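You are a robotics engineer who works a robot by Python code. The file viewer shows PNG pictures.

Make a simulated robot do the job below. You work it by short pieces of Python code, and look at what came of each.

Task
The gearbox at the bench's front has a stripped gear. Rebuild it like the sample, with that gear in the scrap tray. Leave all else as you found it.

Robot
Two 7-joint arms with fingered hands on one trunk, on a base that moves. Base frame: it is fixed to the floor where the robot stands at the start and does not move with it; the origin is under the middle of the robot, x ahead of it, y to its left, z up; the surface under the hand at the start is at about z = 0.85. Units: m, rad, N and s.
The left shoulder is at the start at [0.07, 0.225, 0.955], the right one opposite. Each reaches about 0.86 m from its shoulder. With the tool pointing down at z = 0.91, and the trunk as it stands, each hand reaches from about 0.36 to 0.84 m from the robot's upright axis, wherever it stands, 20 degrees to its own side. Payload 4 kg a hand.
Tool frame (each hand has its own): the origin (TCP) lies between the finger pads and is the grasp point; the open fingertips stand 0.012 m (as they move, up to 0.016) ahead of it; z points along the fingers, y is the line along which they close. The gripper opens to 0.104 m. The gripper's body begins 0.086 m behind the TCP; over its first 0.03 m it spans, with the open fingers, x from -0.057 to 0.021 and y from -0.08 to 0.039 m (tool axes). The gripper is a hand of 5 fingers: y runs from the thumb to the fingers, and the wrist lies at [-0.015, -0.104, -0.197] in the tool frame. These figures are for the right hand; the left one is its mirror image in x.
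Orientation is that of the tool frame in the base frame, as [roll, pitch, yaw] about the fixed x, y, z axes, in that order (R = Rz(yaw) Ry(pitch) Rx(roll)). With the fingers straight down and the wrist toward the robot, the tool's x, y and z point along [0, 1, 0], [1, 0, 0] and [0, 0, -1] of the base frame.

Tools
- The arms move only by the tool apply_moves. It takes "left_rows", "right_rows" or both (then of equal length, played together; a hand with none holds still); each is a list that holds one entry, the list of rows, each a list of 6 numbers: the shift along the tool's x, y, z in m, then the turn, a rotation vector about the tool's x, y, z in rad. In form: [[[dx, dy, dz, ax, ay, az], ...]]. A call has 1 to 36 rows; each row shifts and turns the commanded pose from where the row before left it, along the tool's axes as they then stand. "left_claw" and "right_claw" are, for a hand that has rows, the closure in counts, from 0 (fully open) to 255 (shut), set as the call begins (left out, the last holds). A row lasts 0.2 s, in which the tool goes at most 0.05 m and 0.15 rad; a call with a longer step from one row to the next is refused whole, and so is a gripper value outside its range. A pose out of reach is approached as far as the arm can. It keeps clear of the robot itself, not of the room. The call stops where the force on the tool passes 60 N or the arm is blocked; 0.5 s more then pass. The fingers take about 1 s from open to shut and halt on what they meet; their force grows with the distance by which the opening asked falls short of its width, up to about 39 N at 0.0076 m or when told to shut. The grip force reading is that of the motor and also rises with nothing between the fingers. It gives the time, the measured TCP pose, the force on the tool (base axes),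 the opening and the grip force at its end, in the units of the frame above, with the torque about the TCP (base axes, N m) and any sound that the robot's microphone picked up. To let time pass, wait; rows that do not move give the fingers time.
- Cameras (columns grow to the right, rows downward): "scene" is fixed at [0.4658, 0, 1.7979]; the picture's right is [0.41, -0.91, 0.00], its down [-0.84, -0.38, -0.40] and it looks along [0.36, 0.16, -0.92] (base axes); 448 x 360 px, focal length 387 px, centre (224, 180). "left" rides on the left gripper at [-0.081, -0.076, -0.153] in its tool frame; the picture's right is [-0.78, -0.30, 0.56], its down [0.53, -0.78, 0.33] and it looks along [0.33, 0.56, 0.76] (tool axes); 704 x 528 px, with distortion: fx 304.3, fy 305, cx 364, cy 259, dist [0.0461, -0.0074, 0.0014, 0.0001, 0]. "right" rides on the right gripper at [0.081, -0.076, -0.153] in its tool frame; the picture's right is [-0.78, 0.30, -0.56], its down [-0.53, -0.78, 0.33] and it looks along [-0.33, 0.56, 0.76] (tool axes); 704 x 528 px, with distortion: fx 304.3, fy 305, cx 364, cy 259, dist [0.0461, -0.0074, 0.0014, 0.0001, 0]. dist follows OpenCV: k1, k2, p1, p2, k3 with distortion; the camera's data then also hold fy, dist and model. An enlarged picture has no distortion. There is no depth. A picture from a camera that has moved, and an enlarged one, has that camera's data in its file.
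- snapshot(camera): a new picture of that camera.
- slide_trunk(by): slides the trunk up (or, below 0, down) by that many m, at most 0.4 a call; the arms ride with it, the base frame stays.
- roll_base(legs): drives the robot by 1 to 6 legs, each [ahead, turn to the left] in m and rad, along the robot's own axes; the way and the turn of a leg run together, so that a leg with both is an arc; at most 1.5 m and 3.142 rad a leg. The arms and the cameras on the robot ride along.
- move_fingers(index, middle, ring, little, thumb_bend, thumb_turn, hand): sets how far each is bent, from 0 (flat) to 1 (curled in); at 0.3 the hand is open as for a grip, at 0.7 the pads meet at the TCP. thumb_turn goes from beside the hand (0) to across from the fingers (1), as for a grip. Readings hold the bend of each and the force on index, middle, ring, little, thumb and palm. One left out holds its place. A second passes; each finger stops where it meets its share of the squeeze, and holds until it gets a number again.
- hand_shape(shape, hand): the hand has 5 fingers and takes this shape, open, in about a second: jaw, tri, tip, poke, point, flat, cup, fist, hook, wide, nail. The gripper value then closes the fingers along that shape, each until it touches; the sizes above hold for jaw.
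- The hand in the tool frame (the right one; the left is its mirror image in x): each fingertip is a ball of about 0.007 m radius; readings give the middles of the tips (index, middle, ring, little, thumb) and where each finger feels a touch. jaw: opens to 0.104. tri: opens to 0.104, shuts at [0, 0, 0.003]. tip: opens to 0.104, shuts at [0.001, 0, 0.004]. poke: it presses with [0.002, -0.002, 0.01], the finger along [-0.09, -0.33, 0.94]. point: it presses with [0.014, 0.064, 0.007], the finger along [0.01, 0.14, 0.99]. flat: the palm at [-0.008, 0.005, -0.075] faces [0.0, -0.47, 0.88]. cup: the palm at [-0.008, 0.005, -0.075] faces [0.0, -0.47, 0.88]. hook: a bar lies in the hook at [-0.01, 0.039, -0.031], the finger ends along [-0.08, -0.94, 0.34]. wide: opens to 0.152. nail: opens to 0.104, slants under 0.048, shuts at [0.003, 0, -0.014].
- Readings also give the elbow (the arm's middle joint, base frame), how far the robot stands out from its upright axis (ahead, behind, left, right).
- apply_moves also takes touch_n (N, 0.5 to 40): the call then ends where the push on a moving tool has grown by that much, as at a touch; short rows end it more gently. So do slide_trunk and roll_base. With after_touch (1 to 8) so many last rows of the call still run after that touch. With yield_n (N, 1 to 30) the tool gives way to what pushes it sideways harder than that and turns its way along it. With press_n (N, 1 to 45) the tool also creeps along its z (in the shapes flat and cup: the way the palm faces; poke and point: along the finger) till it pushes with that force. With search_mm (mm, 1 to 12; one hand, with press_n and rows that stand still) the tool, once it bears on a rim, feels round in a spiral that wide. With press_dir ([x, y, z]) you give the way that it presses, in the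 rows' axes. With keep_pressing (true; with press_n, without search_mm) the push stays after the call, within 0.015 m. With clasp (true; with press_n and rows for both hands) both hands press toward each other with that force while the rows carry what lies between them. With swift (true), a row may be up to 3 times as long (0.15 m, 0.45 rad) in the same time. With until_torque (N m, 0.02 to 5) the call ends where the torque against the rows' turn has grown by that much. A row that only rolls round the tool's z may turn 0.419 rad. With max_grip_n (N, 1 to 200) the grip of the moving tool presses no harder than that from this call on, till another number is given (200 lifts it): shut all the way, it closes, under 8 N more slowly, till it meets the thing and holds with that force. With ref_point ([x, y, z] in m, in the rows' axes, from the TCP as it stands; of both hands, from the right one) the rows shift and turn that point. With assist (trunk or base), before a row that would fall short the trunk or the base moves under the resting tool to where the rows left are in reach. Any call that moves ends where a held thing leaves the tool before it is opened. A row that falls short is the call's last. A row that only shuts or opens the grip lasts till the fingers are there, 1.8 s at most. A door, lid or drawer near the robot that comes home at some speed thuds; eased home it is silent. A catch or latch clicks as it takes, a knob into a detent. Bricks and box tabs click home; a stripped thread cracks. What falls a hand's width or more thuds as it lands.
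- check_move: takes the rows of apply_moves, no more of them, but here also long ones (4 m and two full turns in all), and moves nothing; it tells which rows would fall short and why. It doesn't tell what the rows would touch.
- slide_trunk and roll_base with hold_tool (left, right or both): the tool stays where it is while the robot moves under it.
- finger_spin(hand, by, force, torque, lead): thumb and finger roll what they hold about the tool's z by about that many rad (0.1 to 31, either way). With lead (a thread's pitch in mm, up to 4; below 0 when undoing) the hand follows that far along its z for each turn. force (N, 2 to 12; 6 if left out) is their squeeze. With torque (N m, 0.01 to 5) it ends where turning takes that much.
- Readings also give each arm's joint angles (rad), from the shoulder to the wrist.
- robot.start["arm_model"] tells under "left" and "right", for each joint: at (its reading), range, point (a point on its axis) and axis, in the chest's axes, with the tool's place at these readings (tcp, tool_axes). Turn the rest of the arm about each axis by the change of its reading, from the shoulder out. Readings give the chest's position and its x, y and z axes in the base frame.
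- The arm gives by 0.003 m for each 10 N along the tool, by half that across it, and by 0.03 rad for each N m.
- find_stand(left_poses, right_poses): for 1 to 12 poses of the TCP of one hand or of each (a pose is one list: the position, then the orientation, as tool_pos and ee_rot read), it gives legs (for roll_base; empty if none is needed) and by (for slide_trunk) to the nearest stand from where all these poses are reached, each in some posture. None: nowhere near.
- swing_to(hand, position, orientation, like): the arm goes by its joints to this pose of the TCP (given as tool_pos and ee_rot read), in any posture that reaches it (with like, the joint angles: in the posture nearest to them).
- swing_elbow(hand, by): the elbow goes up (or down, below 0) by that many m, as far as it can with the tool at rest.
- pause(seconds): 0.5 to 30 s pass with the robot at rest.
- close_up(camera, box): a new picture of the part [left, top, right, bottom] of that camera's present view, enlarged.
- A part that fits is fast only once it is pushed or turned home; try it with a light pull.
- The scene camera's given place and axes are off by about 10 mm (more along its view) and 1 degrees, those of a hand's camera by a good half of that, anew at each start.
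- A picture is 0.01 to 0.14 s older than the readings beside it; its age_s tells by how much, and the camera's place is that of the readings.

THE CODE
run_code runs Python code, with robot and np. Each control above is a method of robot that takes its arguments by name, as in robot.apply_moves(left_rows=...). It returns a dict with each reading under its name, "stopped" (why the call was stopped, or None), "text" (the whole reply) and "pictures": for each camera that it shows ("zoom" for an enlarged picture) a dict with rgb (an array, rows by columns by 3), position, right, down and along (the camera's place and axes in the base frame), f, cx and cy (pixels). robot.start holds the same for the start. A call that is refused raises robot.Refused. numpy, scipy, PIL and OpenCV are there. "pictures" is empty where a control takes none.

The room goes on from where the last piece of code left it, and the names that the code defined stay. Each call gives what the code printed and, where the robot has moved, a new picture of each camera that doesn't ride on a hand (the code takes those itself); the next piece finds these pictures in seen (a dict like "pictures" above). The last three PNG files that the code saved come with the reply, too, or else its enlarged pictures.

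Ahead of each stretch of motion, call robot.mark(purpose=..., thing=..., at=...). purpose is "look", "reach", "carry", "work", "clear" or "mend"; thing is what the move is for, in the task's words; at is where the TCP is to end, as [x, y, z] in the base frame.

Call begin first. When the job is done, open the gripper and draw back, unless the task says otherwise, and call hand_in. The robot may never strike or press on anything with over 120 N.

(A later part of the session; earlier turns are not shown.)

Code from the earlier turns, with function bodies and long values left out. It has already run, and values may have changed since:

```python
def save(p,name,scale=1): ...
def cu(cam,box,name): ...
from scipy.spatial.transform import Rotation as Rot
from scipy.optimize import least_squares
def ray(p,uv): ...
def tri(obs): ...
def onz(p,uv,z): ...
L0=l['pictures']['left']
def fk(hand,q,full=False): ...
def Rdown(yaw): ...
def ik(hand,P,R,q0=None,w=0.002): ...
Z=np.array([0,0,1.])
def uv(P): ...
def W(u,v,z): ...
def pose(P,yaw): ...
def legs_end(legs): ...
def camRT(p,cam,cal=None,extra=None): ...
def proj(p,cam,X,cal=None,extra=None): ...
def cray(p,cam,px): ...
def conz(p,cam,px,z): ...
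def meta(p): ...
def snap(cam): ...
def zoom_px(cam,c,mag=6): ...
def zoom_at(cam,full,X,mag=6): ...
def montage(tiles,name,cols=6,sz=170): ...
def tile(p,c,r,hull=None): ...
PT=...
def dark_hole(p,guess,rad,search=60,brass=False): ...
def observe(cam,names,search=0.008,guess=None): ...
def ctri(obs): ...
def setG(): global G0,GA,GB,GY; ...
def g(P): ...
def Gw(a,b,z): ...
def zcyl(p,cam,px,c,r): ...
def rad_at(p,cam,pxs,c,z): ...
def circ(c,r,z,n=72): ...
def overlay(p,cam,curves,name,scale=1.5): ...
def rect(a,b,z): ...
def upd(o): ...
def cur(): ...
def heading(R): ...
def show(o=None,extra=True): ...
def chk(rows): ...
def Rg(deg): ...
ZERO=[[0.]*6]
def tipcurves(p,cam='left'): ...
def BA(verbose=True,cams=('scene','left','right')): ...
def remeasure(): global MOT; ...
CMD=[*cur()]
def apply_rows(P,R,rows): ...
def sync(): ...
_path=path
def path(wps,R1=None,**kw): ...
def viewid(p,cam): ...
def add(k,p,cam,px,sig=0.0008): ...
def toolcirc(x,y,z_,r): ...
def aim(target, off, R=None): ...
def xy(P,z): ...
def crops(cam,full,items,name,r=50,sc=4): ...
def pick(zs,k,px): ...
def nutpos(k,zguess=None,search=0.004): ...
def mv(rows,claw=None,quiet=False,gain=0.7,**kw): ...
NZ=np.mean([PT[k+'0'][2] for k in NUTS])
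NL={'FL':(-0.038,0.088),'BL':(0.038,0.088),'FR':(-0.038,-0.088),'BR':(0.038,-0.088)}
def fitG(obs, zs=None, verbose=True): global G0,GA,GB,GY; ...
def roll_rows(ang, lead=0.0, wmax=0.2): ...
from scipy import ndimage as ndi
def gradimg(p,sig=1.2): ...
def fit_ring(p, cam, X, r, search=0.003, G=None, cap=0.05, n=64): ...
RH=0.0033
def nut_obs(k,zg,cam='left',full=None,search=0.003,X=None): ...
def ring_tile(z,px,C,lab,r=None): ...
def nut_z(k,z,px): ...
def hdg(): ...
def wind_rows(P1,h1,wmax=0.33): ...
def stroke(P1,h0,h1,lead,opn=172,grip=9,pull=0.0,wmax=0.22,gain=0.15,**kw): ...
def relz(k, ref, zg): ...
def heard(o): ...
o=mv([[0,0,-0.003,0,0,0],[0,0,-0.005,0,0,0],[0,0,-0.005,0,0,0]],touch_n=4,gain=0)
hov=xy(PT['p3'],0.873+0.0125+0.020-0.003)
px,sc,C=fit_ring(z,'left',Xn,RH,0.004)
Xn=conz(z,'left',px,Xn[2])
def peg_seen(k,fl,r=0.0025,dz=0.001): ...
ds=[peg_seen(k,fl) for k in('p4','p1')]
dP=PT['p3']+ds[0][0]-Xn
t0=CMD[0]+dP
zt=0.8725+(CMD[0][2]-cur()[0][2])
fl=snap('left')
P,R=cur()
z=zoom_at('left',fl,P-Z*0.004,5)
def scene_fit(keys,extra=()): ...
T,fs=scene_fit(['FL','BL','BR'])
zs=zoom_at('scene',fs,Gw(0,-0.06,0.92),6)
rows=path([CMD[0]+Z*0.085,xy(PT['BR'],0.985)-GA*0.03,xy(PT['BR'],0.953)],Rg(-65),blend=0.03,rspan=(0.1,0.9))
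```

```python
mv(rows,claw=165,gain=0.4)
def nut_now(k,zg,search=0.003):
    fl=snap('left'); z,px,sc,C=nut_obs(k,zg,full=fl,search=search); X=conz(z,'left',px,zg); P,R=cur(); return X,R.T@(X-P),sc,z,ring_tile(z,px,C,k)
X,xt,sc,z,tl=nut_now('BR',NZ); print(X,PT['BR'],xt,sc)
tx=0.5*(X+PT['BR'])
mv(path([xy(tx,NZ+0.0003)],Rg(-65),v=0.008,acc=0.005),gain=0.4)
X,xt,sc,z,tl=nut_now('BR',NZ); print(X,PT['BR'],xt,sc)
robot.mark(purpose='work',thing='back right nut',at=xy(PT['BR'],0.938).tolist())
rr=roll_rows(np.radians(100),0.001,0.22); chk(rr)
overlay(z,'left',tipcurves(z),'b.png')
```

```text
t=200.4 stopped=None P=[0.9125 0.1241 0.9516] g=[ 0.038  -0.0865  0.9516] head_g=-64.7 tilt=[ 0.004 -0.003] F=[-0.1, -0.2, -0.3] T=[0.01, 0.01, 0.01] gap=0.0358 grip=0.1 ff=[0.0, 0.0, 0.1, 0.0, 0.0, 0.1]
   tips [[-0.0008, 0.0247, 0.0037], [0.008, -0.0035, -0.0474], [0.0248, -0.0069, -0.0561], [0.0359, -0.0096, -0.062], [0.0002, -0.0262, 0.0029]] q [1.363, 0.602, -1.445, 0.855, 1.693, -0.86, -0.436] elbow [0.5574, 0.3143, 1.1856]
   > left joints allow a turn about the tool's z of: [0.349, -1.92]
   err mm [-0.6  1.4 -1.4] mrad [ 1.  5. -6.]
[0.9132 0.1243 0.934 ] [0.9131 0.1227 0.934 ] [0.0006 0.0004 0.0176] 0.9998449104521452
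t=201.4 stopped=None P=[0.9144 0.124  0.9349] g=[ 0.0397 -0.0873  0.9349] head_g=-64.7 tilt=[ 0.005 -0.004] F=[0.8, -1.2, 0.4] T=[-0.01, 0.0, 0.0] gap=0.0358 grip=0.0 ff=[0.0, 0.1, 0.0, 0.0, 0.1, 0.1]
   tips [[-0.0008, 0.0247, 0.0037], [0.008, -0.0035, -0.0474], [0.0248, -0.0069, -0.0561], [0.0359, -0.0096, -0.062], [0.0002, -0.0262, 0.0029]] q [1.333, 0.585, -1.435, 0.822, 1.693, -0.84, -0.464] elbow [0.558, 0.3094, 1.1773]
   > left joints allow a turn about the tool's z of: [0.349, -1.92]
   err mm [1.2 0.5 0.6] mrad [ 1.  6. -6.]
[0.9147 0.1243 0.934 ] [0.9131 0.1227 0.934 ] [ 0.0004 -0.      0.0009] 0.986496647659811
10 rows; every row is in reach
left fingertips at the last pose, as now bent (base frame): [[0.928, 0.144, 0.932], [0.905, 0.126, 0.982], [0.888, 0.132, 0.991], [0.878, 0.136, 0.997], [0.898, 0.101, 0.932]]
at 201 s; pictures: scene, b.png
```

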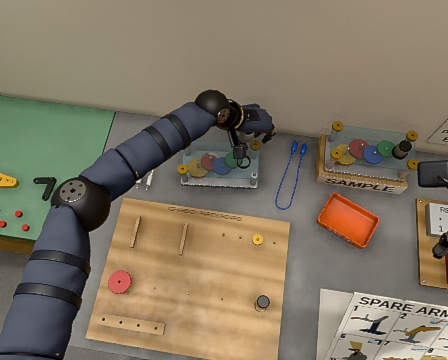

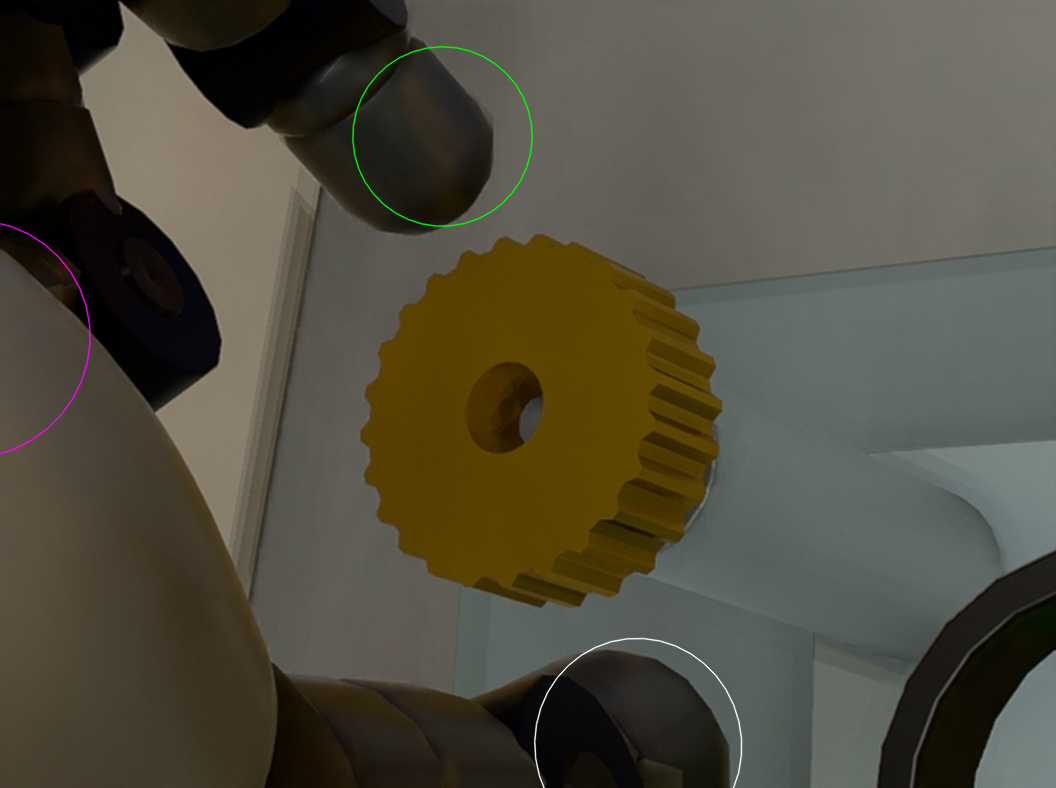

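```python
def knurl_phase(z,X,r=0.0122,N=24,cam='left'):
    th=np.linspace(0,2*np.pi,720,endpoint=False); pts=np.c_[X[0]+r*np.cos(th),X[1]+r*np.sin(th),np.full(720,X[2])]; q=proj(z,cam,pts)-.5
    a=z['rgb'].astype(float); v=ndi.map_coordinates(a[...,0]-a[...,2],[q[:,1],q[:,0]],order=1); v-=ndi.uniform_filter1d(v,60,mode='wrap')
    F=np.fft.rfft(v); n=18+np.abs(F[18:34]).argmax(); return n,round(float(np.degrees(-np.angle(F[n])/n)),1)
print(knurl_phase(z,X))
mv(ZERO*2,claw=255,max_grip_n=12,quiet=True,gain=0)
tot=0
for a in (0.05,0.06,0.08):
    o=mv([[0,0,0,0,0,-a]],quiet=True,gain=0); tot+=a
    X,xt,sc,z,tl=nut_now('BR',NZ); print(round(np.degrees(tot),1),'T',o['left_ft_torque'],'F',o['left_wrist_force'],o['left_finger forces'],knurl_phase(z,X),o['left_fingertips'][0],o['left_fingertips'][4],heard(o))
o=mv(roll_rows(np.radians(100)-tot,0.001,0.22),gain=0)
X,xt,sc,z,tl=nut_now('BR',NZ+0.0003); print(X,xt,sc,knurl_phase(z,X)); overlay(z,'left',tipcurves(z),'b.png')
```

```text
(np.int64(24), -3.3)
2.9 T [0.02, 0.0, 0.03] F [0.0, 1.2, -0.6] [11.5, 0.0, 0.1, 0.1, 12.3, 0.0] (np.int64(24), -3.1) [-0.0004, 0.0168, 0.0036] [0.001, -0.0182, 0.0036] []
6.3 T [-0.02, -0.01, 0.01] F [-0.6, 1.5, 1.3] [11.1, 0.0, 0.0, 0.0, 13.0, 0.0] (np.int64(24), -3.3) [-0.0004, 0.0168, 0.0036] [0.0014, -0.0186, 0.0027] []
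10.9 T [-0.01, -0.01, -0.04] F [1.6, 2.2, 0.2] [11.7, 0.0, 0.0, 0.1, 12.2, 0.0] (np.int64(24), 0.9) [-0.0004, 0.0168, 0.0036] [0.0026, -0.0169, 0.0025] []
t=208.0 stopped=None P=[0.9111 0.1227 0.9363] g=[ 0.0361 -0.0873  0.9363] head_g=35.0 tilt=[0.002 0.001] F=[-4.1, 0.6, 0.2] T=[0.04, 0.0, 0.01] gap=0.0193 grip=11.6 ff=[11.3, 0.1, 0.0, 0.0, 13.4, 0.1]
   tips [[-0.0004, 0.0168, 0.0036], [0.0083, -0.0019, -0.0574], [0.0251, -0.0041, -0.0649], [0.0368, -0.0052, -0.0709], [-0.0003, -0.0182, 0.0019]] q [1.426, 0.26, -1.682, 0.695, 0.941, -1.429, 1.719] elbow [0.5824, 0.2041, 1.1931]
   > left_touch: [[-0.0009, 0.0126, 0.0035], -, -, -, [0.0013, -0.0135, 0.0024]]
   > left joints allow a turn about the tool's z of: [2.094, -0.175]
   err mm [-2.6 -1.   1.5] mrad [1. 2. 2.]
[0.9128 0.1226 0.9343] [-0.0015  0.0008  0.002 ] 0.8337399488770849 (np.int64(23), -2.4)
at 208 s; pictures: scene, b.png
```

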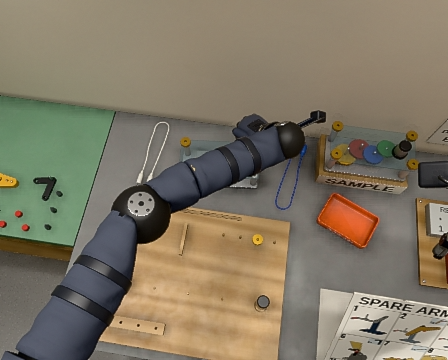

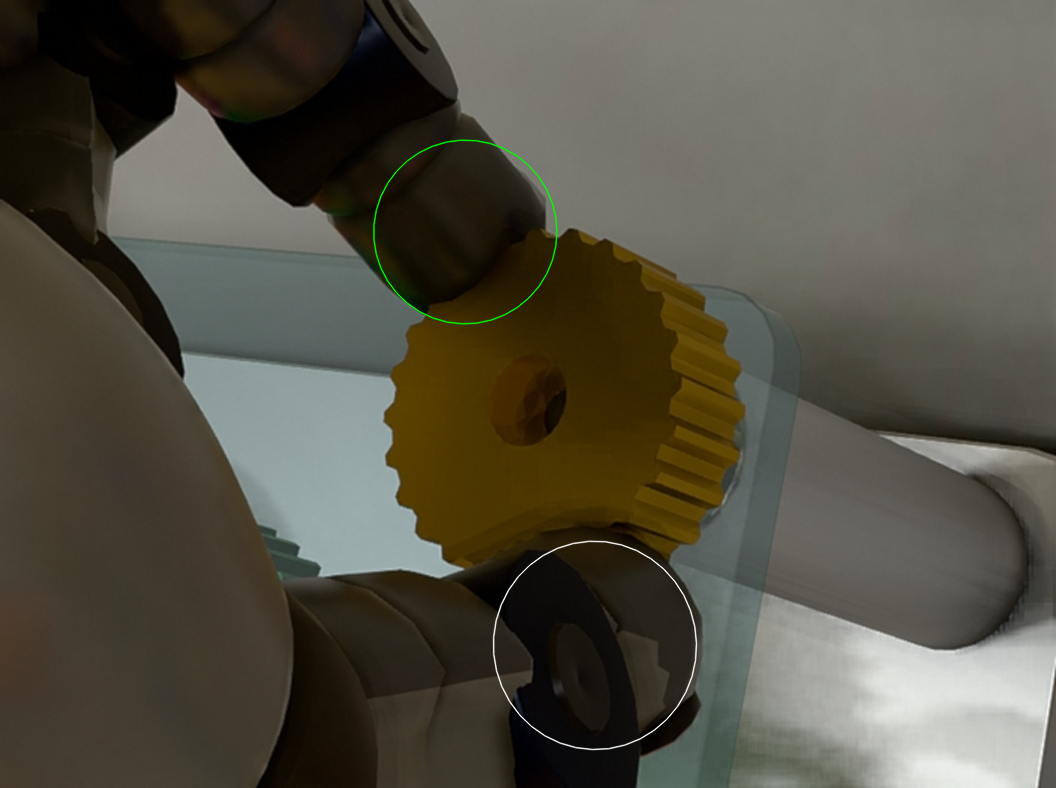

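```python
def undo(k,h0,h1,done,tx,nmax=20,test_from=3.75):
    # done: degrees already undone; returns (free, done, tx)
    for i in range(nmax):
        zn=NZ+0.001*done/360
        o,P0=stroke(xy(tx,max(zn-0.001,NZ)),h0,h1,0.001); done+=h1-h0; zn=NZ+0.001*done/360
        X,xt,sc,z,tl=nut_now(k,zn); F=np.array(o['left_wrist_force'])
        print(k,i,o['clock'],o['stopped'],'turns',round(done/360,2),'start',P0,'end',cur()[0],'F',F,'nut',X[:2],'in tool',np.round(xt*1000,1),round(sc,2),heard(o))
        if o['stopped'] or np.linalg.norm(F[:2])>7 or sc<0.6 or np.linalg.norm((X-tx)[:2])>0.004: return False,done,tx,z
        if sc>0.8: tx=tx+0.25*(xy(X,tx[2])-tx)
        if done/360>test_from:
            o=mv([[0,0,-0.002,0,0,0]]+[[0,0,-0.003,0,0,0]]*2+ZERO*2,touch_n=3,quiet=True,gain=0)
            print('   lift',o['stopped'],cur()[0],o['left_wrist_force'],heard(o))
            if not o['stopped'] and o['left_wrist_force'][2]>-2: return True,done,tx,z
    return False,done,tx,z
free,done,tx,z=undo('BR',-73,32,94,xy(PT['BR'],NZ)+[0,0.0003,0],nmax=6)
overlay(z,'left',tipcurves(z),'b.png')
```

```text
BR 0 215.4 None turns 0.55 start [0.911  0.1233 0.9352] end [0.9132 0.1223 0.9352] F [ 1.5 -2.6  1.6] nut [0.9133 0.1242] in tool [1.  1.6 0.6] 0.92 []
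BR 1 221.5 None turns 0.84 start [0.9137 0.1235 0.9338] end [0.9135 0.1235 0.9339] F [1.8 0.9 0.8] nut [0.9133 0.1233] in tool [ 0.  -0.3 -1. ] 0.83 []
BR 2 227.8 None turns 1.14 start [0.9137 0.124  0.9339] end [0.9129 0.1238 0.9349] F [-0.7 -1.5  0.4] nut [0.9127 0.1231] in tool [-0.3 -0.7 -0.3] 0.85 []
BR 3 233.7 None turns 1.43 start [0.9132 0.1219 0.9354] end [0.9124 0.1229 0.9359] F [-1.5 -0.9  2. ] nut [0.9124 0.1234] in tool [0.3 0.4 0.4] 0.84 []
BR 4 239.6 None turns 1.72 start [0.9134 0.1248 0.9358] end [0.9132 0.123  0.9348] F [ 0.2 -0.4 -0.1] nut [0.9129 0.124 ] in tool [ 0.9  0.7 -0.9] 0.82 []
BR 5 246.0 None turns 2.01 start [0.9125 0.123  0.9344] end [0.9127 0.1228 0.9344] F [ 0.4 -1.5  1.3] nut [0.9116 0.1229] in tool [ 0.9 -0.6 -1.6] 0.8 []
at 246 s; pictures: scene, b.png
```

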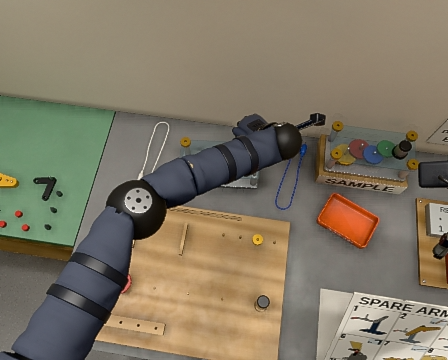

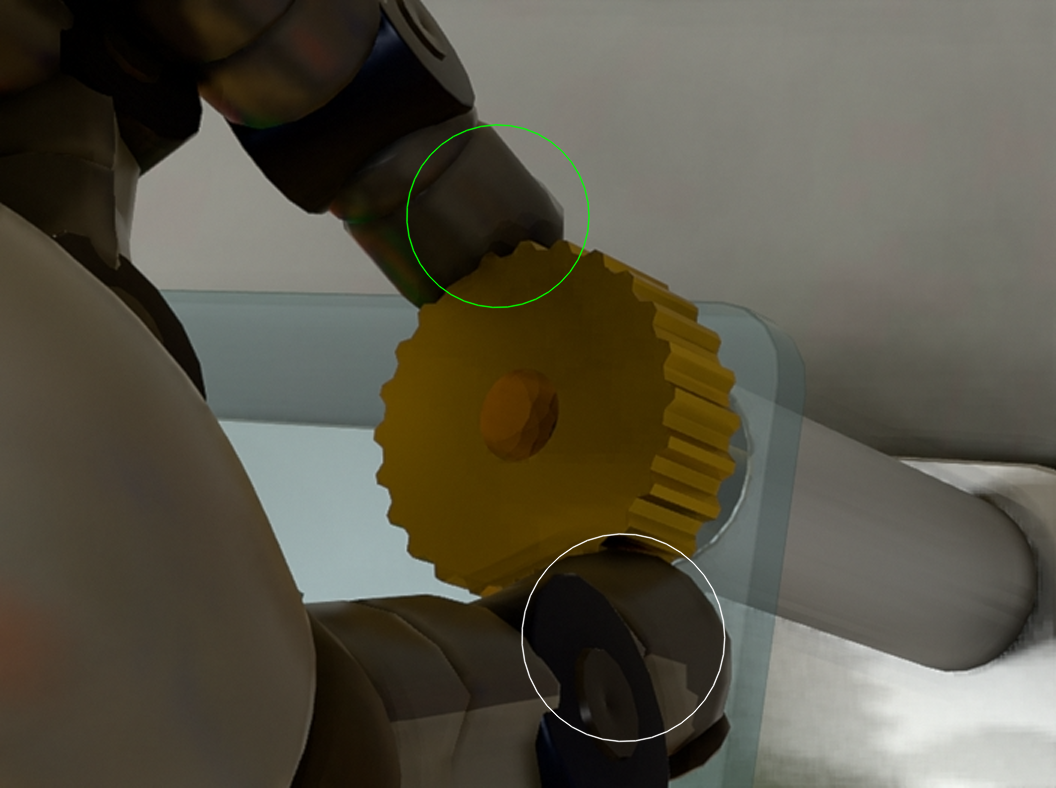

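```python
free,done,tx,z=undo('BR',-73,32,done,tx,nmax=10,test_from=3.85); print(free,done/360)
fl=snap('left'); P,R=cur(); z=zoom_at('left',fl,P,5); overlay(z,'left',tipcurves(z),'b.png')
```

```text
BR 0 252.5 None turns 2.3 start [0.9139 0.1237 0.9345] end [0.9113 0.1231 0.9346] F [-2.3 -0.4 -0.1] nut [0.9126 0.1232] in tool [-1.   0.9 -1.7] 0.81 []
BR 1 258.5 None turns 2.59 start [0.9133 0.124  0.9337] end [0.9127 0.123  0.9347] F [-0.8  0.   0.2] nut [0.9137 0.1229] in tool [-0.9  0.5 -1.9] 0.81 []
BR 2 264.8 None turns 2.89 start [0.9119 0.1235 0.9343] end [0.912  0.1234 0.9343] F [ 1.9 -1.4  0.2] nut [0.9125 0.1231] in tool [-0.6  0.1 -2.6] 0.82 []
BR 3 271.0 None turns 3.18 start [0.9117 0.1238 0.9348] end [0.9121 0.123  0.9344] F [ 2.1 -1.8  1.2] nut [0.9129 0.1224] in tool [-1.  -0.  -2.8] 0.77 []
BR 4 277.7 None turns 3.47 start [0.912  0.1238 0.9342] end [0.9124 0.1236 0.9348] F [1.2 0.9 0.9] nut [0.9131 0.122 ] in tool [-1.5 -0.8 -2.7] 0.79 []
BR 5 284.4 None turns 3.76 start [0.9134 0.1234 0.9349] end [0.9135 0.1234 0.9353] F [ 1.4 -1.4  0.1] nut [0.9133 0.123 ] in tool [-0.  -0.4 -2.5] 0.8 []
BR 6 290.8 None turns 4.05 start [0.9134 0.1244 0.9352] end [0.9131 0.1253 0.9342] F [ 0.1 -0.1 -0.2] nut [0.9124 0.1218] in tool [-1.5 -3.3 -3.9] 0.75 []
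   lift stopped in row 3 (left hand): the force on the tool changed by as much as was asked; the commanded pose now lies on the row's line, as far along as the tool got [0.9124 0.1237 0.9355] [-2.0, 1.1, -1.4] []
BR 7 299.1 None turns 4.34 start [0.914  0.1236 0.9368] end [0.9141 0.1235 0.9365] F [-1.3 -0.5  0.8] nut [0.9131 0.123 ] in tool [ 0.5 -1.  -1.9] 0.82 []
   lift None [0.9137 0.1241 0.9435] [-0.7, 0.0, -0.6] []
True 4.344444444444444
at 300 s; pictures: scene, b.png
```

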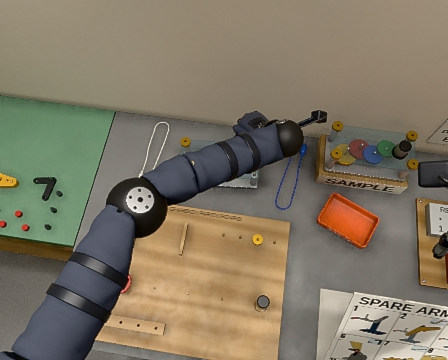

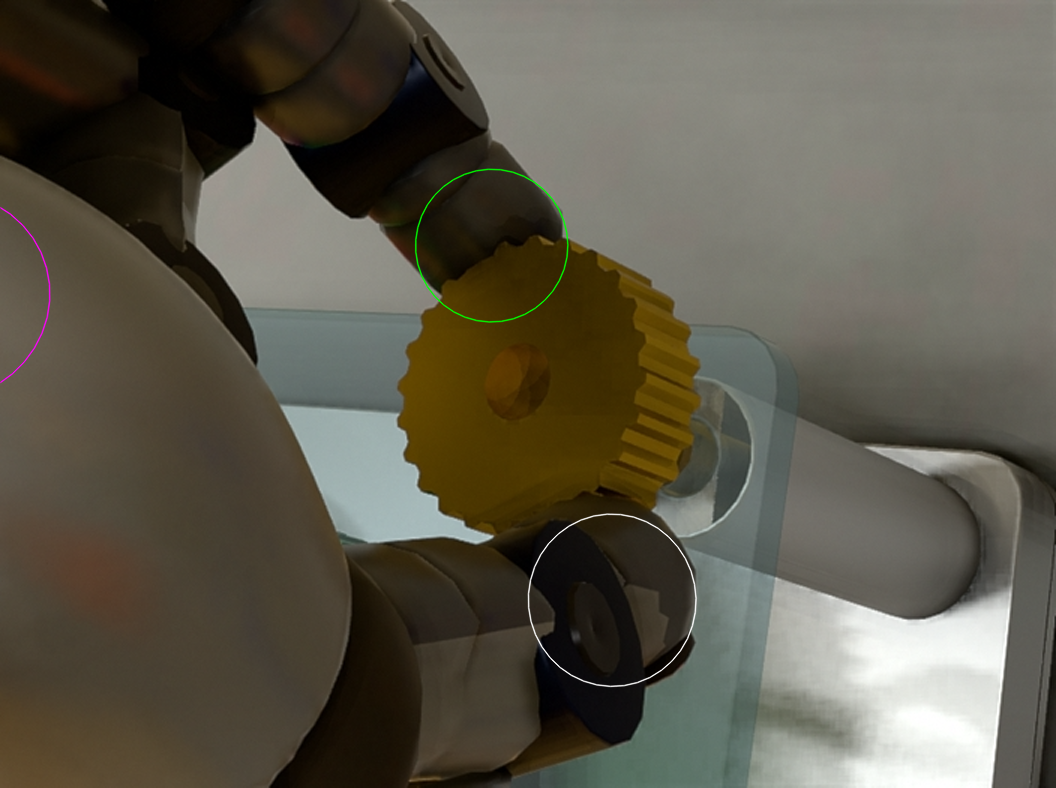

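```python
def held_nut(fl,zt):
    P,R=cur(); Xn=P+R@np.array([0,0,zt]); z=zoom_at('left',fl,P-Z*0.008,5); px,sc,C=fit_ring(z,'left',Xn,RH,0.003); Xn=conz(z,'left',px,Xn[2])
    return Xn,R.T@(Xn-P),sc,z
def nut_to_peg(name,peg,refs,hd,zt=-0.002):
    robot.mark(purpose='carry',thing=name,at=xy(PT[peg],0.873).tolist())
    hov=xy(PT[peg],0.873+0.0125+0.020+zt)
    d=hov-CMD[0]; d[2]=0; d/=np.linalg.norm(d)
    mv(path([CMD[0]+Z*0.022,hov+Z*0.05-d*0.02,hov],Rg(hd),blend=0.025,v=0.035,rspan=(0.05,0.9)),gain=0.5)
    fl=snap('left'); Xn,xt,sc,z=held_nut(fl,zt)
    ds=[peg_seen(k,fl) for k in refs]; good=[d[0] for d in ds if d[1]>0.72]; off=np.mean(good,0) if good else np.zeros(3)
    dP=PT[peg]+off-Xn; dP[2]=0; print('nut in tool',xt,round(sc,2),[(np.round(d[0]*1000,1),round(d[1],2)) for d in ds],'shift',dP)
    overlay(z,'left',[circ(Xn,RH,Xn[2]),circ(Xn,.0126,Xn[2]),circ(PT[peg]+off,.0025,PT[peg][2]-0.001)],'a.png',1)
    assert sc>0.7 and np.linalg.norm(dP)<0.005
    t0=CMD[0]+dP; z1=0.8728+(CMD[0][2]-cur()[0][2])
    o=mv(path([xy(t0,t0[2]-0.008),xy(t0,z1)],v=0.005,acc=0.003,blend=0.004)+ZERO*2,touch_n=2.5,gain=0.3)
    fl=snap('left'); P,R=cur(); z=zoom_at('left',fl,P-Z*0.004,5); overlay(z,'left',[circ(PT[peg],.0025,PT[peg][2]-0.001)],'b.png',1)
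    return o
o=nut_to_peg('back right nut','p4',['p2','p1','g3'],-30)
```

```text
t=303.3 stopped=None P=[ 0.7211 -0.0143  0.9019] g=[-0.1908 -0.1453  0.9019] head_g=-29.8 tilt=[0.    0.001] F=[-0.3, -0.3, -0.7] T=[0.0, -0.02, -0.01] gap=0.0209 grip=8.6 ff=[8.3, 0.0, 0.1, 0.0, 8.4, 0.0]
   tips [[0.0003, 0.0167, 0.003], [0.0089, -0.0022, -0.0594], [0.0252, -0.0043, -0.0649], [0.037, -0.005, -0.0714], [-0.0022, -0.0184, 0.0032]] q [1.553, 0.525, -2.009, 1.784, 0.733, -1.082, 1.653] elbow [0.5717, 0.2899, 1.2311]
   > left_touch: [[-0.0003, 0.014, 0.0036], -, -, -, [-0.0019, -0.0132, 0.0024]]
   > left joints allow a turn about the tool's z of: [0.873, -2.094]
   err mm [ 1.1 -0.7 -1.6] mrad [ 1. -0. -3.]
nut in tool [-0.001   0.0019 -0.002 ] 0.89 [(array([2. , 1.7, 0. ]), np.float64(0.98)), (array([1.9, 2.1, 0. ]), np.float64(0.95)), (array([1.6, 1.4, 0. ]), np.float64(0.0))] shift [-0.0008  0.0038  0.    ]
t=305.1 stopped=stopped in row 7 (left hand): the force on the tool changed by as much as was asked; the commanded pose now lies on the row's line, as far along as the tool got P=[ 0.7213 -0.0094  0.8834] g=[-0.1888 -0.1408  0.8834] head_g=-29.8 tilt=[0.    0.001] F=[1.1, -0.6, 0.0] T=[-0.01, 0.03, -0.02] gap=0.0208 grip=8.9 ff=[8.5, 0.0, 0.0, 0.0, 8.4, 0.1]
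   tips [[0.0003, 0.0167, 0.003], [0.0089, -0.0022, -0.0594], [0.0252, -0.0043, -0.0649], [0.037, -0.005, -0.0714], [-0.0014, -0.0189, 0.0031]] q [1.518, 0.525, -2.025, 1.765, 0.689, -1.058, 1.672] elbow [0.5726, 0.2927, 1.222]
   > left_touch: [[-0.0009, 0.0125, 0.0037], -, -, -, [-0.0017, -0.0137, 0.003]]
   > left joints allow a turn about the tool's z of: [0.873, -2.094]
   > stopped in row 7 (left hand): the force on the tool changed by as much as was asked; the commanded pose now lies on the row's line, as far along as the tool got
   err mm [1.6 0.7 9.8] mrad [ 0. -0. -2.]
at 305 s; pictures: scene, a.png, b.png
```

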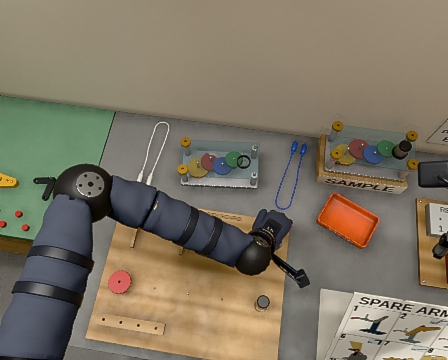

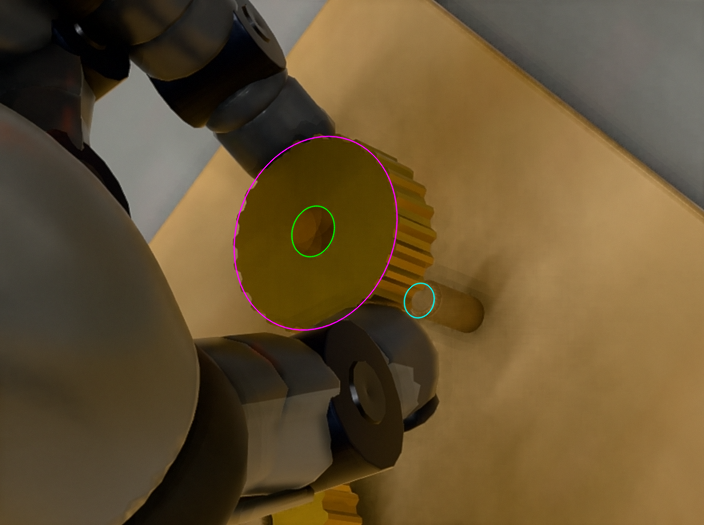

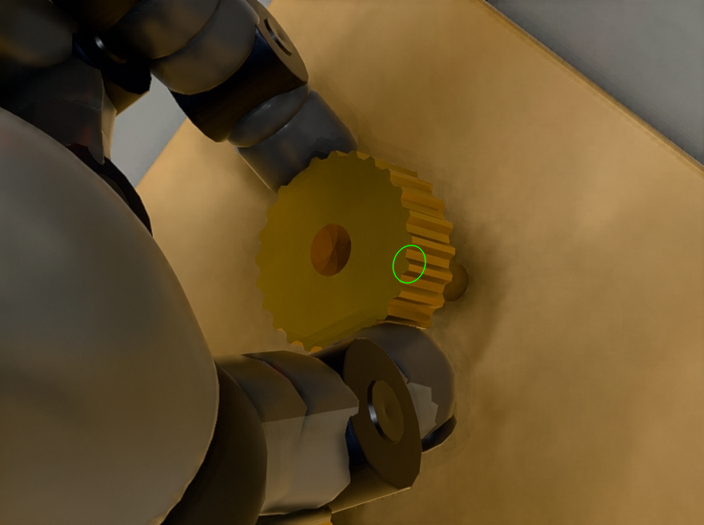

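```python
P_=np.array(robot.start['left_tool_pos']); R_=Rot.from_euler('xyz',robot.start['left_ee_rot']).as_matrix()
Rc_,tc_=camRT(robot.start['pictures']['left'] if 'left' in robot.start['pictures'] else L0,'left',np.zeros(6))
MR=R_.T@Rc_; MT=R_.T@(tc_-P_); print(MT,MR.T)
def tool_of(p):
    Rc,tc=camRT(p,'left',np.zeros(6)); R=Rc@MR.T; return tc-R@MT,R
fl=snap('left'); print(tool_of(fl)[0],cur()[0])
def held_nut(fl,zt):
    P,R=tool_of(fl); Xn=P+R@np.array([0,0,zt]); z=zoom_at('left',fl,P-Z*0.008,5); px,sc,C=fit_ring(z,'left',Xn,RH,0.003); Xn=conz(z,'left',px,Xn[2])
    return Xn,R.T@(Xn-P),sc,z
Xn,xt,sc,z=held_nut(fl,-0.002); print(Xn,xt,sc)
ds=[peg_seen(k,fl) for k in('p2','p1')]; print([(np.round(d[0]*1000,1),round(d[1],2)) for d in ds])
z3,px3,sc3,C3=nut_obs('p3',0.8735,full=fl); print('p3 nut',conz(z3,'left',px3,0.8735)-PT['p3'],sc3)
montage([d[2] for d in ds]+[ring_tile(z3,px3,C3,'p3')],'a.png',cols=3)
off=np.mean([d[0] for d in ds],0); print('miss',PT['p4']+off-Xn)
overlay(z,'left',[circ(Xn,RH,Xn[2]),circ(Xn,.0126,Xn[2]),circ(Xn,.0126,Xn[2]-0.01),circ(PT['p4']+off,.0025,0.873),circ(PT['p4']+off,.0025,0.861)],'b.png'); save(fl,'l.png')
```

```text
[-0.0818 -0.076  -0.1533] [[-0.7778 -0.2951  0.555 ]
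 [ 0.5329 -0.7777  0.3334]
 [ 0.3333  0.5551  0.7621]]
[ 0.7225 -0.0084  0.8822] [ 0.7213 -0.0094  0.8834]
[ 0.722  -0.0098  0.8842] [-0.0014 -0.0003 -0.002 ] 0.9603017524473536
[(array([1.5, 1. , 0. ]), np.float64(0.98)), (array([1.6, 1.3, 0. ]), np.float64(0.94))]
p3 nut [-0.0037 -0.0024  0.0001] 0.5051741539433481
miss [-0.0005 -0.0027 -0.011 ]
at 305 s; pictures: a.png, b.png, l.png
```

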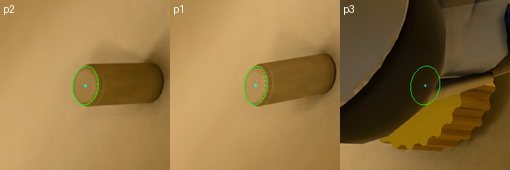

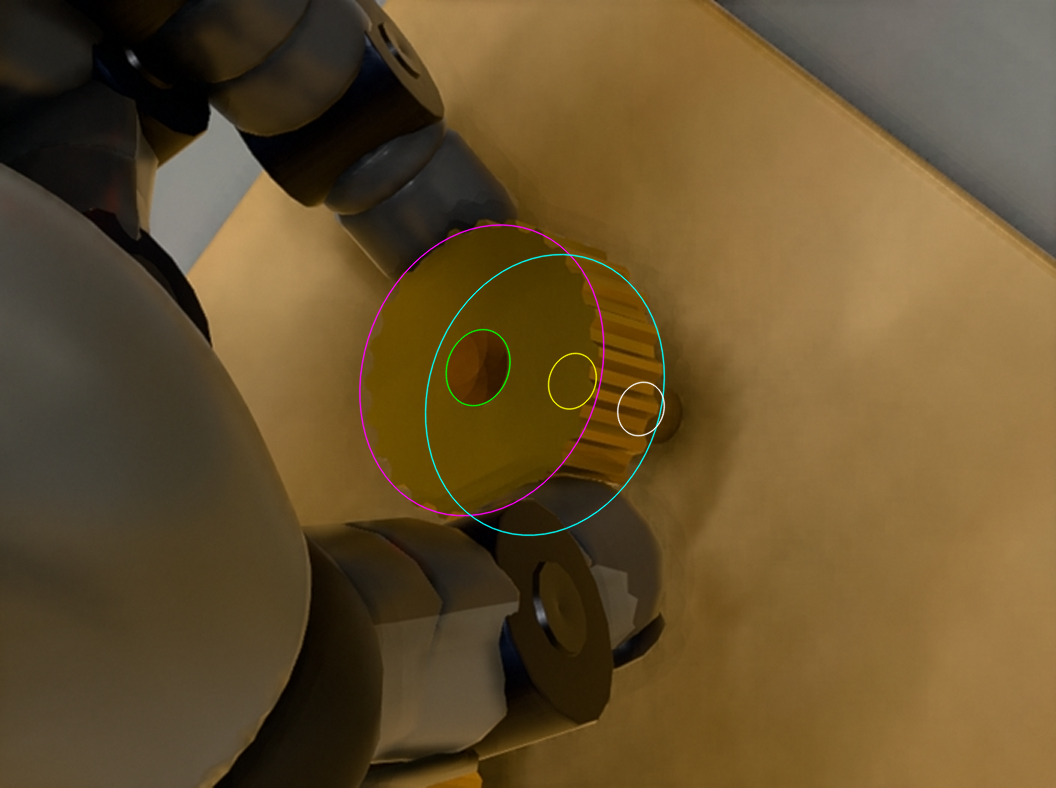

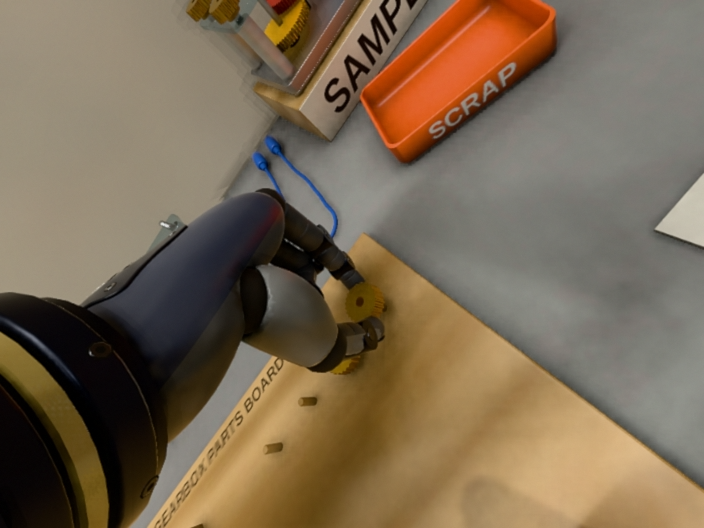

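```python
def fit_arc(p,cam,X,r,search=0.003,facing=True,half=70,G=None,cap=0.05):
    # like fit_ring, but only the arc that faces the camera (or the far one)
    gx,gy=gradimg(p) if G is None else G; R,t=camRT(p,cam); a0=np.arctan2(*(t-X)[[1,0]])+(0 if facing else np.pi)
    th=a0+np.radians(np.linspace(-half,half,40)); C=proj(p,cam,np.c_[X[0]+r*np.cos(th),X[1]+r*np.sin(th),np.full(40,X[2])]); c0=proj(p,cam,X)
    tg=np.gradient(C,axis=0); nr=np.c_[tg[:,1],-tg[:,0]]; nr/=np.linalg.norm(nr,axis=1)[:,None]; sc=p['f']/((X-t)@R[:,2]); S=search*sc
    def score(D):
        xs=C[None,:,0]+D[:,0:1]-.5; ys=C[None,:,1]+D[:,1:2]-.5; tot=0
        for c in range(3): tot=tot+(ndi.map_coordinates(gx[c],[ys,xs],order=1)*nr[:,0]+ndi.map_coordinates(gy[c],[ys,xs],order=1)*nr[:,1])**2
        return (np.tanh(np.sqrt(tot)/cap)).mean(1)
    gr=np.arange(-S,S+.1,1.0); D=np.array(np.meshgrid(gr,gr)).reshape(2,-1).T; s=score(D); d=D[s.argmax()]
    gr=np.arange(-1.5,1.6,.25); D=d+np.array(np.meshgrid(gr,gr)).reshape(2,-1).T; s=score(D); d=D[s.argmax()]
    return c0+d,s.max(),C+d
T=[];ob=[]
for k in('p1','p2','p4'):
    for nm,zz_,fn in(('top',0.872,fit_ring),('foot',0.860,fit_arc)):
        if k=='p4' and nm=='top': continue
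        X=xy(PT[k],zz_); z=zoom_at('left',fl,X); px,sc,C=fn(z,'left',X,0.0024,0.003); T.append((tile(z,px,50,np.round(C-.5).astype(np.int32).reshape(-1,1,2)),f'{k}{nm} {sc:.2f}')); ob.append((k,nm,z,px))
montage(T,'a.png',cols=5,sz=200)
def f(x): return np.r_[np.concatenate([(proj(z,'left',xy(PT[k],0.872 if nm=='top' else x[3])+x[:3])-px)/z['f']*220/0.15 for k,nm,z,px in ob]),x[:3]/0.0015]
s=least_squares(f,[0,0,0,0.86],x_scale=1e-3); print(s.x,np.round(s.fun,1)); print('miss',PT['p4']+s.x[:3]-Xn)
```

```text
[0.0014 0.0009 0.0004 0.8577] [ 0.5  0.1  1.3  0.2 -0.5  0.4 -0.3  0.5 -0.8 -1.2  0.9  0.6  0.3]
miss [-0.0006 -0.003  -0.0106]
at 305 s; pictures: a.png
```

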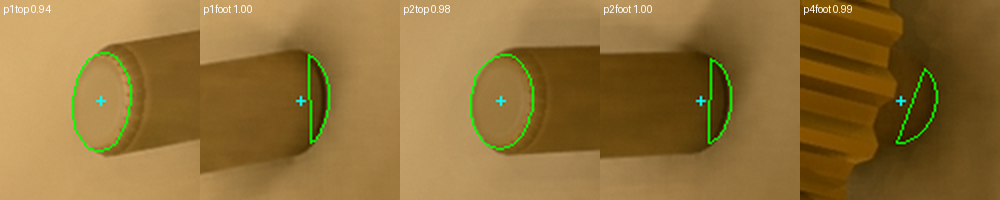

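```python
BOARD=0.858
robot.mark(purpose='mend',thing='back right nut',at=xy(PT['p4'],0.872).tolist())
t0=CMD[0]+np.array([-0.0008,-0.0030,0])
o=mv(path([CMD[0]+Z*0.002,t0+Z*0.002,xy(t0,0.8715)],v=0.004,acc=0.002,blend=0.001)+ZERO*2,touch_n=2.5,gain=0.3)
fl=snap('left'); P,R=cur(); z=zoom_at('left',fl,P-Z*0.004,5); save(z,'b.png')
```

```text
t=306.9 stopped=None P=[ 0.7205 -0.0129  0.8712] g=[-0.1909 -0.1438  0.8712] head_g=-29.6 tilt=[ 0.001 -0.001] F=[0.2, -0.8, -0.5] T=[-0.01, -0.04, 0.02] gap=0.0218 grip=9.4 ff=[9.1, 0.0, 0.1, 0.0, 8.4, 0.0]
   tips [[0.0003, 0.0167, 0.003], [0.0089, -0.0022, -0.0594], [0.0252, -0.0043, -0.0649], [0.037, -0.005, -0.0714], [0.0002, -0.0183, 0.0026]] q [1.489, 0.511, -2.025, 1.745, 0.663, -1.056, 1.686] elbow [0.5715, 0.2875, 1.2132]
   > left_mean force: [-0.13, 0.32, -0.39]
   > left_touch: [[-0.0003, 0.0132, 0.0036], -, -, -, [-0.0004, -0.013, 0.003]]
   > left joints allow a turn about the tool's z of: [0.873, -2.269]
   err mm [ 0.  -0.5 -0.3] mrad [-1.  1. -4.]
at 307 s; pictures: scene, b.png
```

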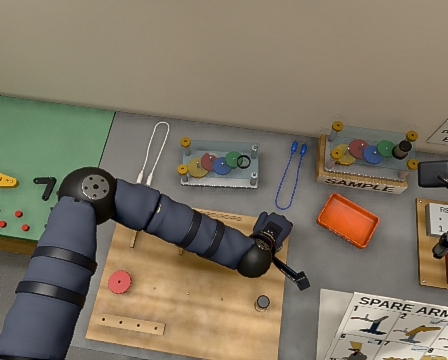

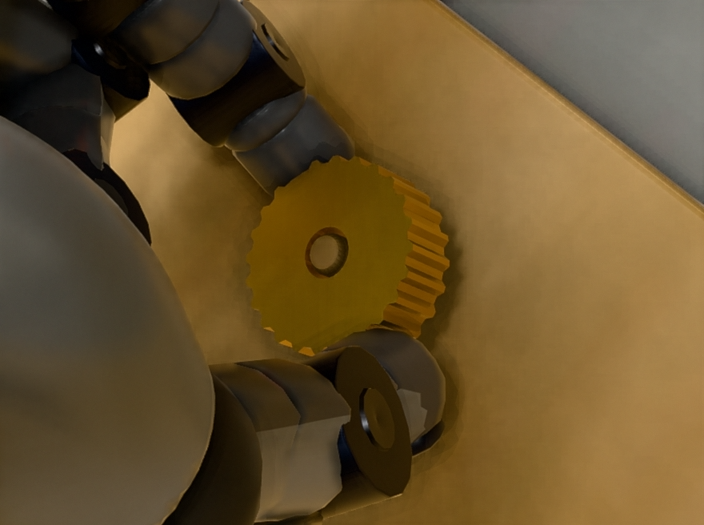

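```python
T,fs=scene_fit(['FL','BL'])
robot.mark(purpose='clear',thing='back right nut',at=(CMD[0]+Z*0.03).tolist())
mv(ZERO,claw=165,quiet=True,gain=0.2)
robot.mark(purpose='reach',thing='front left nut',at=xy(PT['FL'],0.934).tolist())
def approach_rows(P,hd,up=0.06,over=0.03,**kw):
    d=P-CMD[0]; d[2]=0; d/=np.linalg.norm(d)
    return path([CMD[0]+Z*up,P+Z*over-d*0.015,P],Rg(hd),blend=0.03,rspan=(0.1,0.9),**kw)
rows=approach_rows(xy(PT['FL'],0.953),-115,up=0.08,over=0.025,w=0.145)
st=apply_rows(*CMD,rows); r2=_path([xy(PT['FL'],0.934)],None,start=st); chk(rows+r2+[[0,0,0,0,0,-np.radians(15)]]*12)
```

```text
G [0.8456 0.1908] 21.53 moved mm [0.1 0.1] deg 0.06 res [-0.    0.01  0.   -0.01]
31 rows; every row is in reach
left fingertips at the last pose, as now bent (base frame): [[0.779, 0.283, 0.929], [0.768, 0.255, 0.981], [0.752, 0.253, 0.989], [0.74, 0.252, 0.996], [0.776, 0.232, 0.93]]
at 308 s; pictures: scene, 439_zoom.png, 440_zoom.png
```

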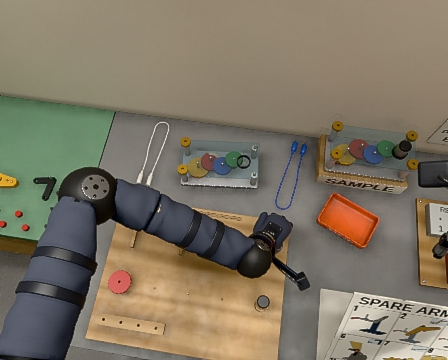

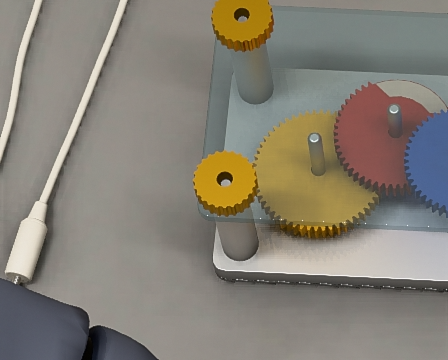

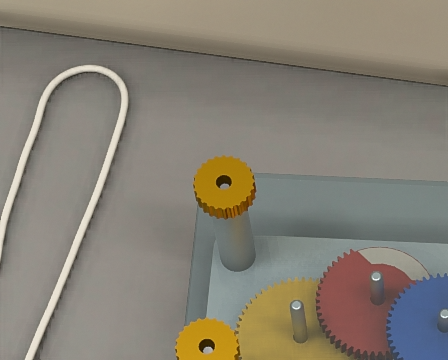

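```python
def nut_now(k,zg,search=0.003):
    fl=snap('left'); z,px,sc,C=nut_obs(k,zg,full=fl,search=search); X=conz(z,'left',px,zg); P,R=tool_of(fl); return X,R.T@(X-P),sc,z,ring_tile(z,px,C,k)
def undo(k,h0,h1,done,tx,nmax=20,test_from=4.1):
    for i in range(nmax):
        zn=NZ+0.001*done/360
        if abs(hdg()-h0)<3:
            P0=cur()[0]; o=mv(ZERO+roll_rows(np.radians(h1-h0),0.001,0.22),claw=255,quiet=True,gain=0,max_grip_n=9)
        else: o,P0=stroke(xy(tx,max(zn-0.0008,NZ+0.0003)),h0,h1,0.001)
        done+=h1-h0; zn=NZ+0.001*done/360
        X,xt,sc,z,tl=nut_now(k,zn); F=np.array(o['left_wrist_force'])
        print(k,i,o['clock'],o['stopped'],'turns',round(done/360,2),'start',P0,'end',cur()[0],'F',F,'nut',X[:2],'in tool',np.round(xt*1000,1),round(sc,2),'elbow',o['left_elbow'],heard(o))
        if o['stopped'] or np.linalg.norm(F[:2])>6 or sc<0.6 or np.linalg.norm((X-tx)[:2])>0.004: return False,done,tx,z
        if sc>0.75: tx=tx+0.15*(xy(X,tx[2])-tx)
        if done/360>test_from:
            o=mv([[0,0,-0.002,0,0,0]]+[[0,0,-0.003,0,0,0]]*2+ZERO*2,touch_n=3,quiet=True,gain=0)
            print('   lift',o['stopped'],cur()[0],o['left_wrist_force'],heard(o))
            if not o['stopped'] and o['left_wrist_force'][2]>-2: return True,done,tx,z
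    return False,done,tx,z
rows=approach_rows(xy(PT['FL'],0.953),-117,up=0.08,over=0.025,w=0.145)
mv(rows,claw=165,gain=0.5)
X,xt,sc,z,tl=nut_now('FL',NZ); print(X,PT['FL'],xt,sc); assert np.linalg.norm(X-PT['FL'])<0.004
mv(path([xy(PT['FL'],NZ+0.0003)],Rg(-117),v=0.008,acc=0.005),gain=0.3)
robot.mark(purpose='work',thing='front left nut',at=xy(PT['FL'],0.938).tolist())
free,done,tx,z=undo('FL',-117,58,-6,xy(PT['FL'],NZ),nmax=2)
overlay(z,'left',tipcurves(z),'b.png',1)
```

```text
t=312.1 stopped=None P=[0.7776 0.2589 0.9511] g=[-0.0383  0.0883  0.9511] head_g=-117.1 tilt=[-0.003 -0.003] F=[0.0, 0.0, -0.3] T=[0.01, 0.0, 0.0] gap=0.037 grip=0.0 ff=[0.0, 0.1, 0.0, 0.0, 0.0, 0.0]
   tips [[-0.0004, 0.0255, 0.0035], [0.009, -0.0036, -0.0483], [0.0245, -0.0067, -0.0552], [0.036, -0.0096, -0.0608], [0.0007, -0.0254, 0.0029]] q [1.48, 0.948, -1.751, 1.012, 2.334, -1.292, -1.613] elbow [0.5062, 0.4151, 1.2211]
   > left joints allow a turn about the tool's z of: [1.396, -1.047]
   err mm [-0.4  0.2 -1.9] mrad [-3.  3.  3.]
[0.7788 0.259  0.934 ] [0.778  0.2587 0.934 ] [-0.0001 -0.0006  0.0163] 0.996205138560568
t=313.2 stopped=None P=[0.7793 0.258  0.9345] g=[-0.037   0.0868  0.9345] head_g=-117.1 tilt=[-0.003 -0.003] F=[-0.1, 0.5, -0.1] T=[0.0, 0.01, 0.01] gap=0.037 grip=0.2 ff=[0.0, 0.0, 0.0, 0.0, 0.0, 0.0]
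   tips [[-0.0004, 0.0255, 0.0035], [0.009, -0.0036, -0.0483], [0.0245, -0.0067, -0.0552], [0.036, -0.0096, -0.0608], [0.0007, -0.0254, 0.0029]] q [1.44, 0.93, -1.74, 0.983, 2.335, -1.278, -1.639] elbow [0.5051, 0.4068, 1.2138]
   > left joints allow a turn about the tool's z of: [1.396, -1.047]
   err mm [ 1.3 -0.7  0.2] mrad [-3.  3.  3.]
FL 0 317.6 None turns 0.47 start [0.7793 0.258  0.9345] end [0.7779 0.2584 0.9345] F [-0.1  3.2  0.2] nut [0.7785 0.2591] in tool [-1.3 -1.  -1.3] 0.86 elbow [0.5336, 0.3688, 1.2342] []
FL 1 325.8 None turns 0.96 start [0.7774 0.2562 0.9343] end [0.7785 0.2598 0.9338] F [ 0.5  0.7 -0.1] nut [0.7784 0.2588] in tool [-0.2  0.2 -1.9] 0.84 elbow [0.5339, 0.3722, 1.2074] []
at 326 s; pictures: scene, b.png
```

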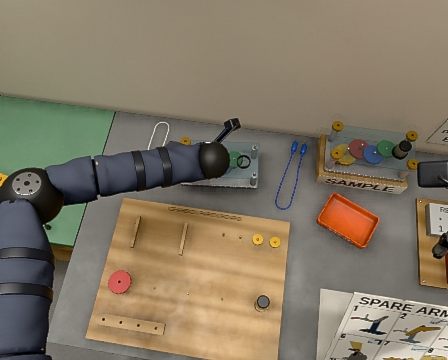

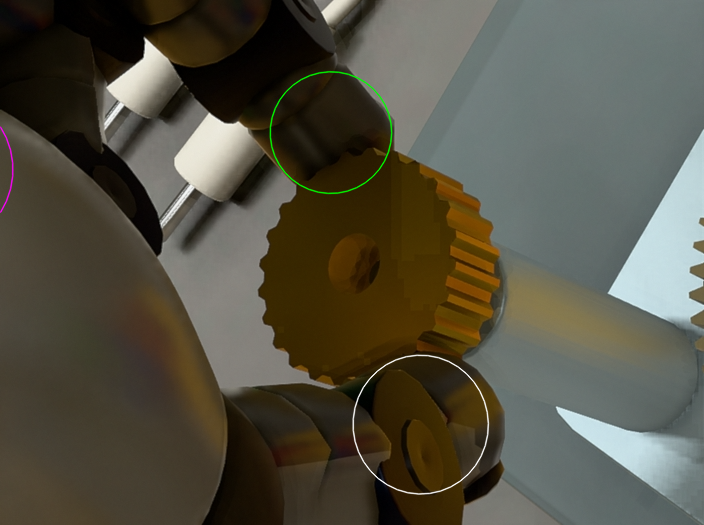

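```python
free,done,tx,z=undo('FL',-117,58,done,tx,nmax=9); print(free,done/360)
fl=snap('left'); P,R=cur(); z=zoom_at('left',fl,P,5); overlay(z,'left',tipcurves(z),'b.png',1)
```

```text
FL 0 333.7 None turns 1.44 start [0.7777 0.2572 0.934 ] end [0.7794 0.2593 0.9341] F [1.7 1.  1.5] nut [0.7779 0.2585] in tool [ 0.1  0.3 -1.3] 0.85 elbow [0.5353, 0.3701, 1.2091] []
FL 1 341.9 None turns 1.93 start [0.779  0.259  0.9344] end [0.7793 0.2595 0.9344] F [1.7 1.8 0.6] nut [0.7776 0.259 ] in tool [-0.3 -0.1 -1.8] 0.85 elbow [0.5322, 0.3721, 1.2042] []
FL 2 350.3 None turns 2.41 start [0.7777 0.2582 0.9352] end [0.7782 0.2582 0.9341] F [2.  3.3 1.1] nut [0.7785 0.2583] in tool [-0.1 -0.1 -2.6] 0.84 elbow [0.5307, 0.3711, 1.1989] []
FL 3 358.4 None turns 2.9 start [0.7775 0.2597 0.9353] end [0.7789 0.2587 0.9346] F [2.5 1.5 2.1] nut [0.7782 0.258 ] in tool [ 0.1 -0.3 -3.1] 0.84 elbow [0.5321, 0.3763, 1.1957] []
FL 4 366.8 None turns 3.39 start [0.7771 0.2566 0.9338] end [0.7789 0.258  0.9339] F [ 2.5 -0.7  1.6] nut [0.7782 0.2588] in tool [ 0.4  0.8 -2.9] 0.82 elbow [0.5297, 0.3732, 1.1884] []
FL 5 374.9 None turns 3.87 start [0.779  0.2576 0.9344] end [0.7784 0.2581 0.9344] F [0.7 1.6 0.8] nut [0.7771 0.2582] in tool [-0.   0.5 -3.1] 0.82 elbow [0.5262, 0.3745, 1.1832] []
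FL 6 383.4 None turns 4.36 start [0.7785 0.2576 0.9338] end [0.7786 0.2579 0.9335] F [2.1 1.3 2.1] nut [0.7773 0.2586] in tool [-0.2 -0.1 -5.2] 0.84 elbow [0.5294, 0.3742, 1.1906] []
   lift None [0.7782 0.258  0.9424] [0.4, 0.4, -0.1] []
True 4.358333333333333
at 385 s; pictures: scene, b.png
```

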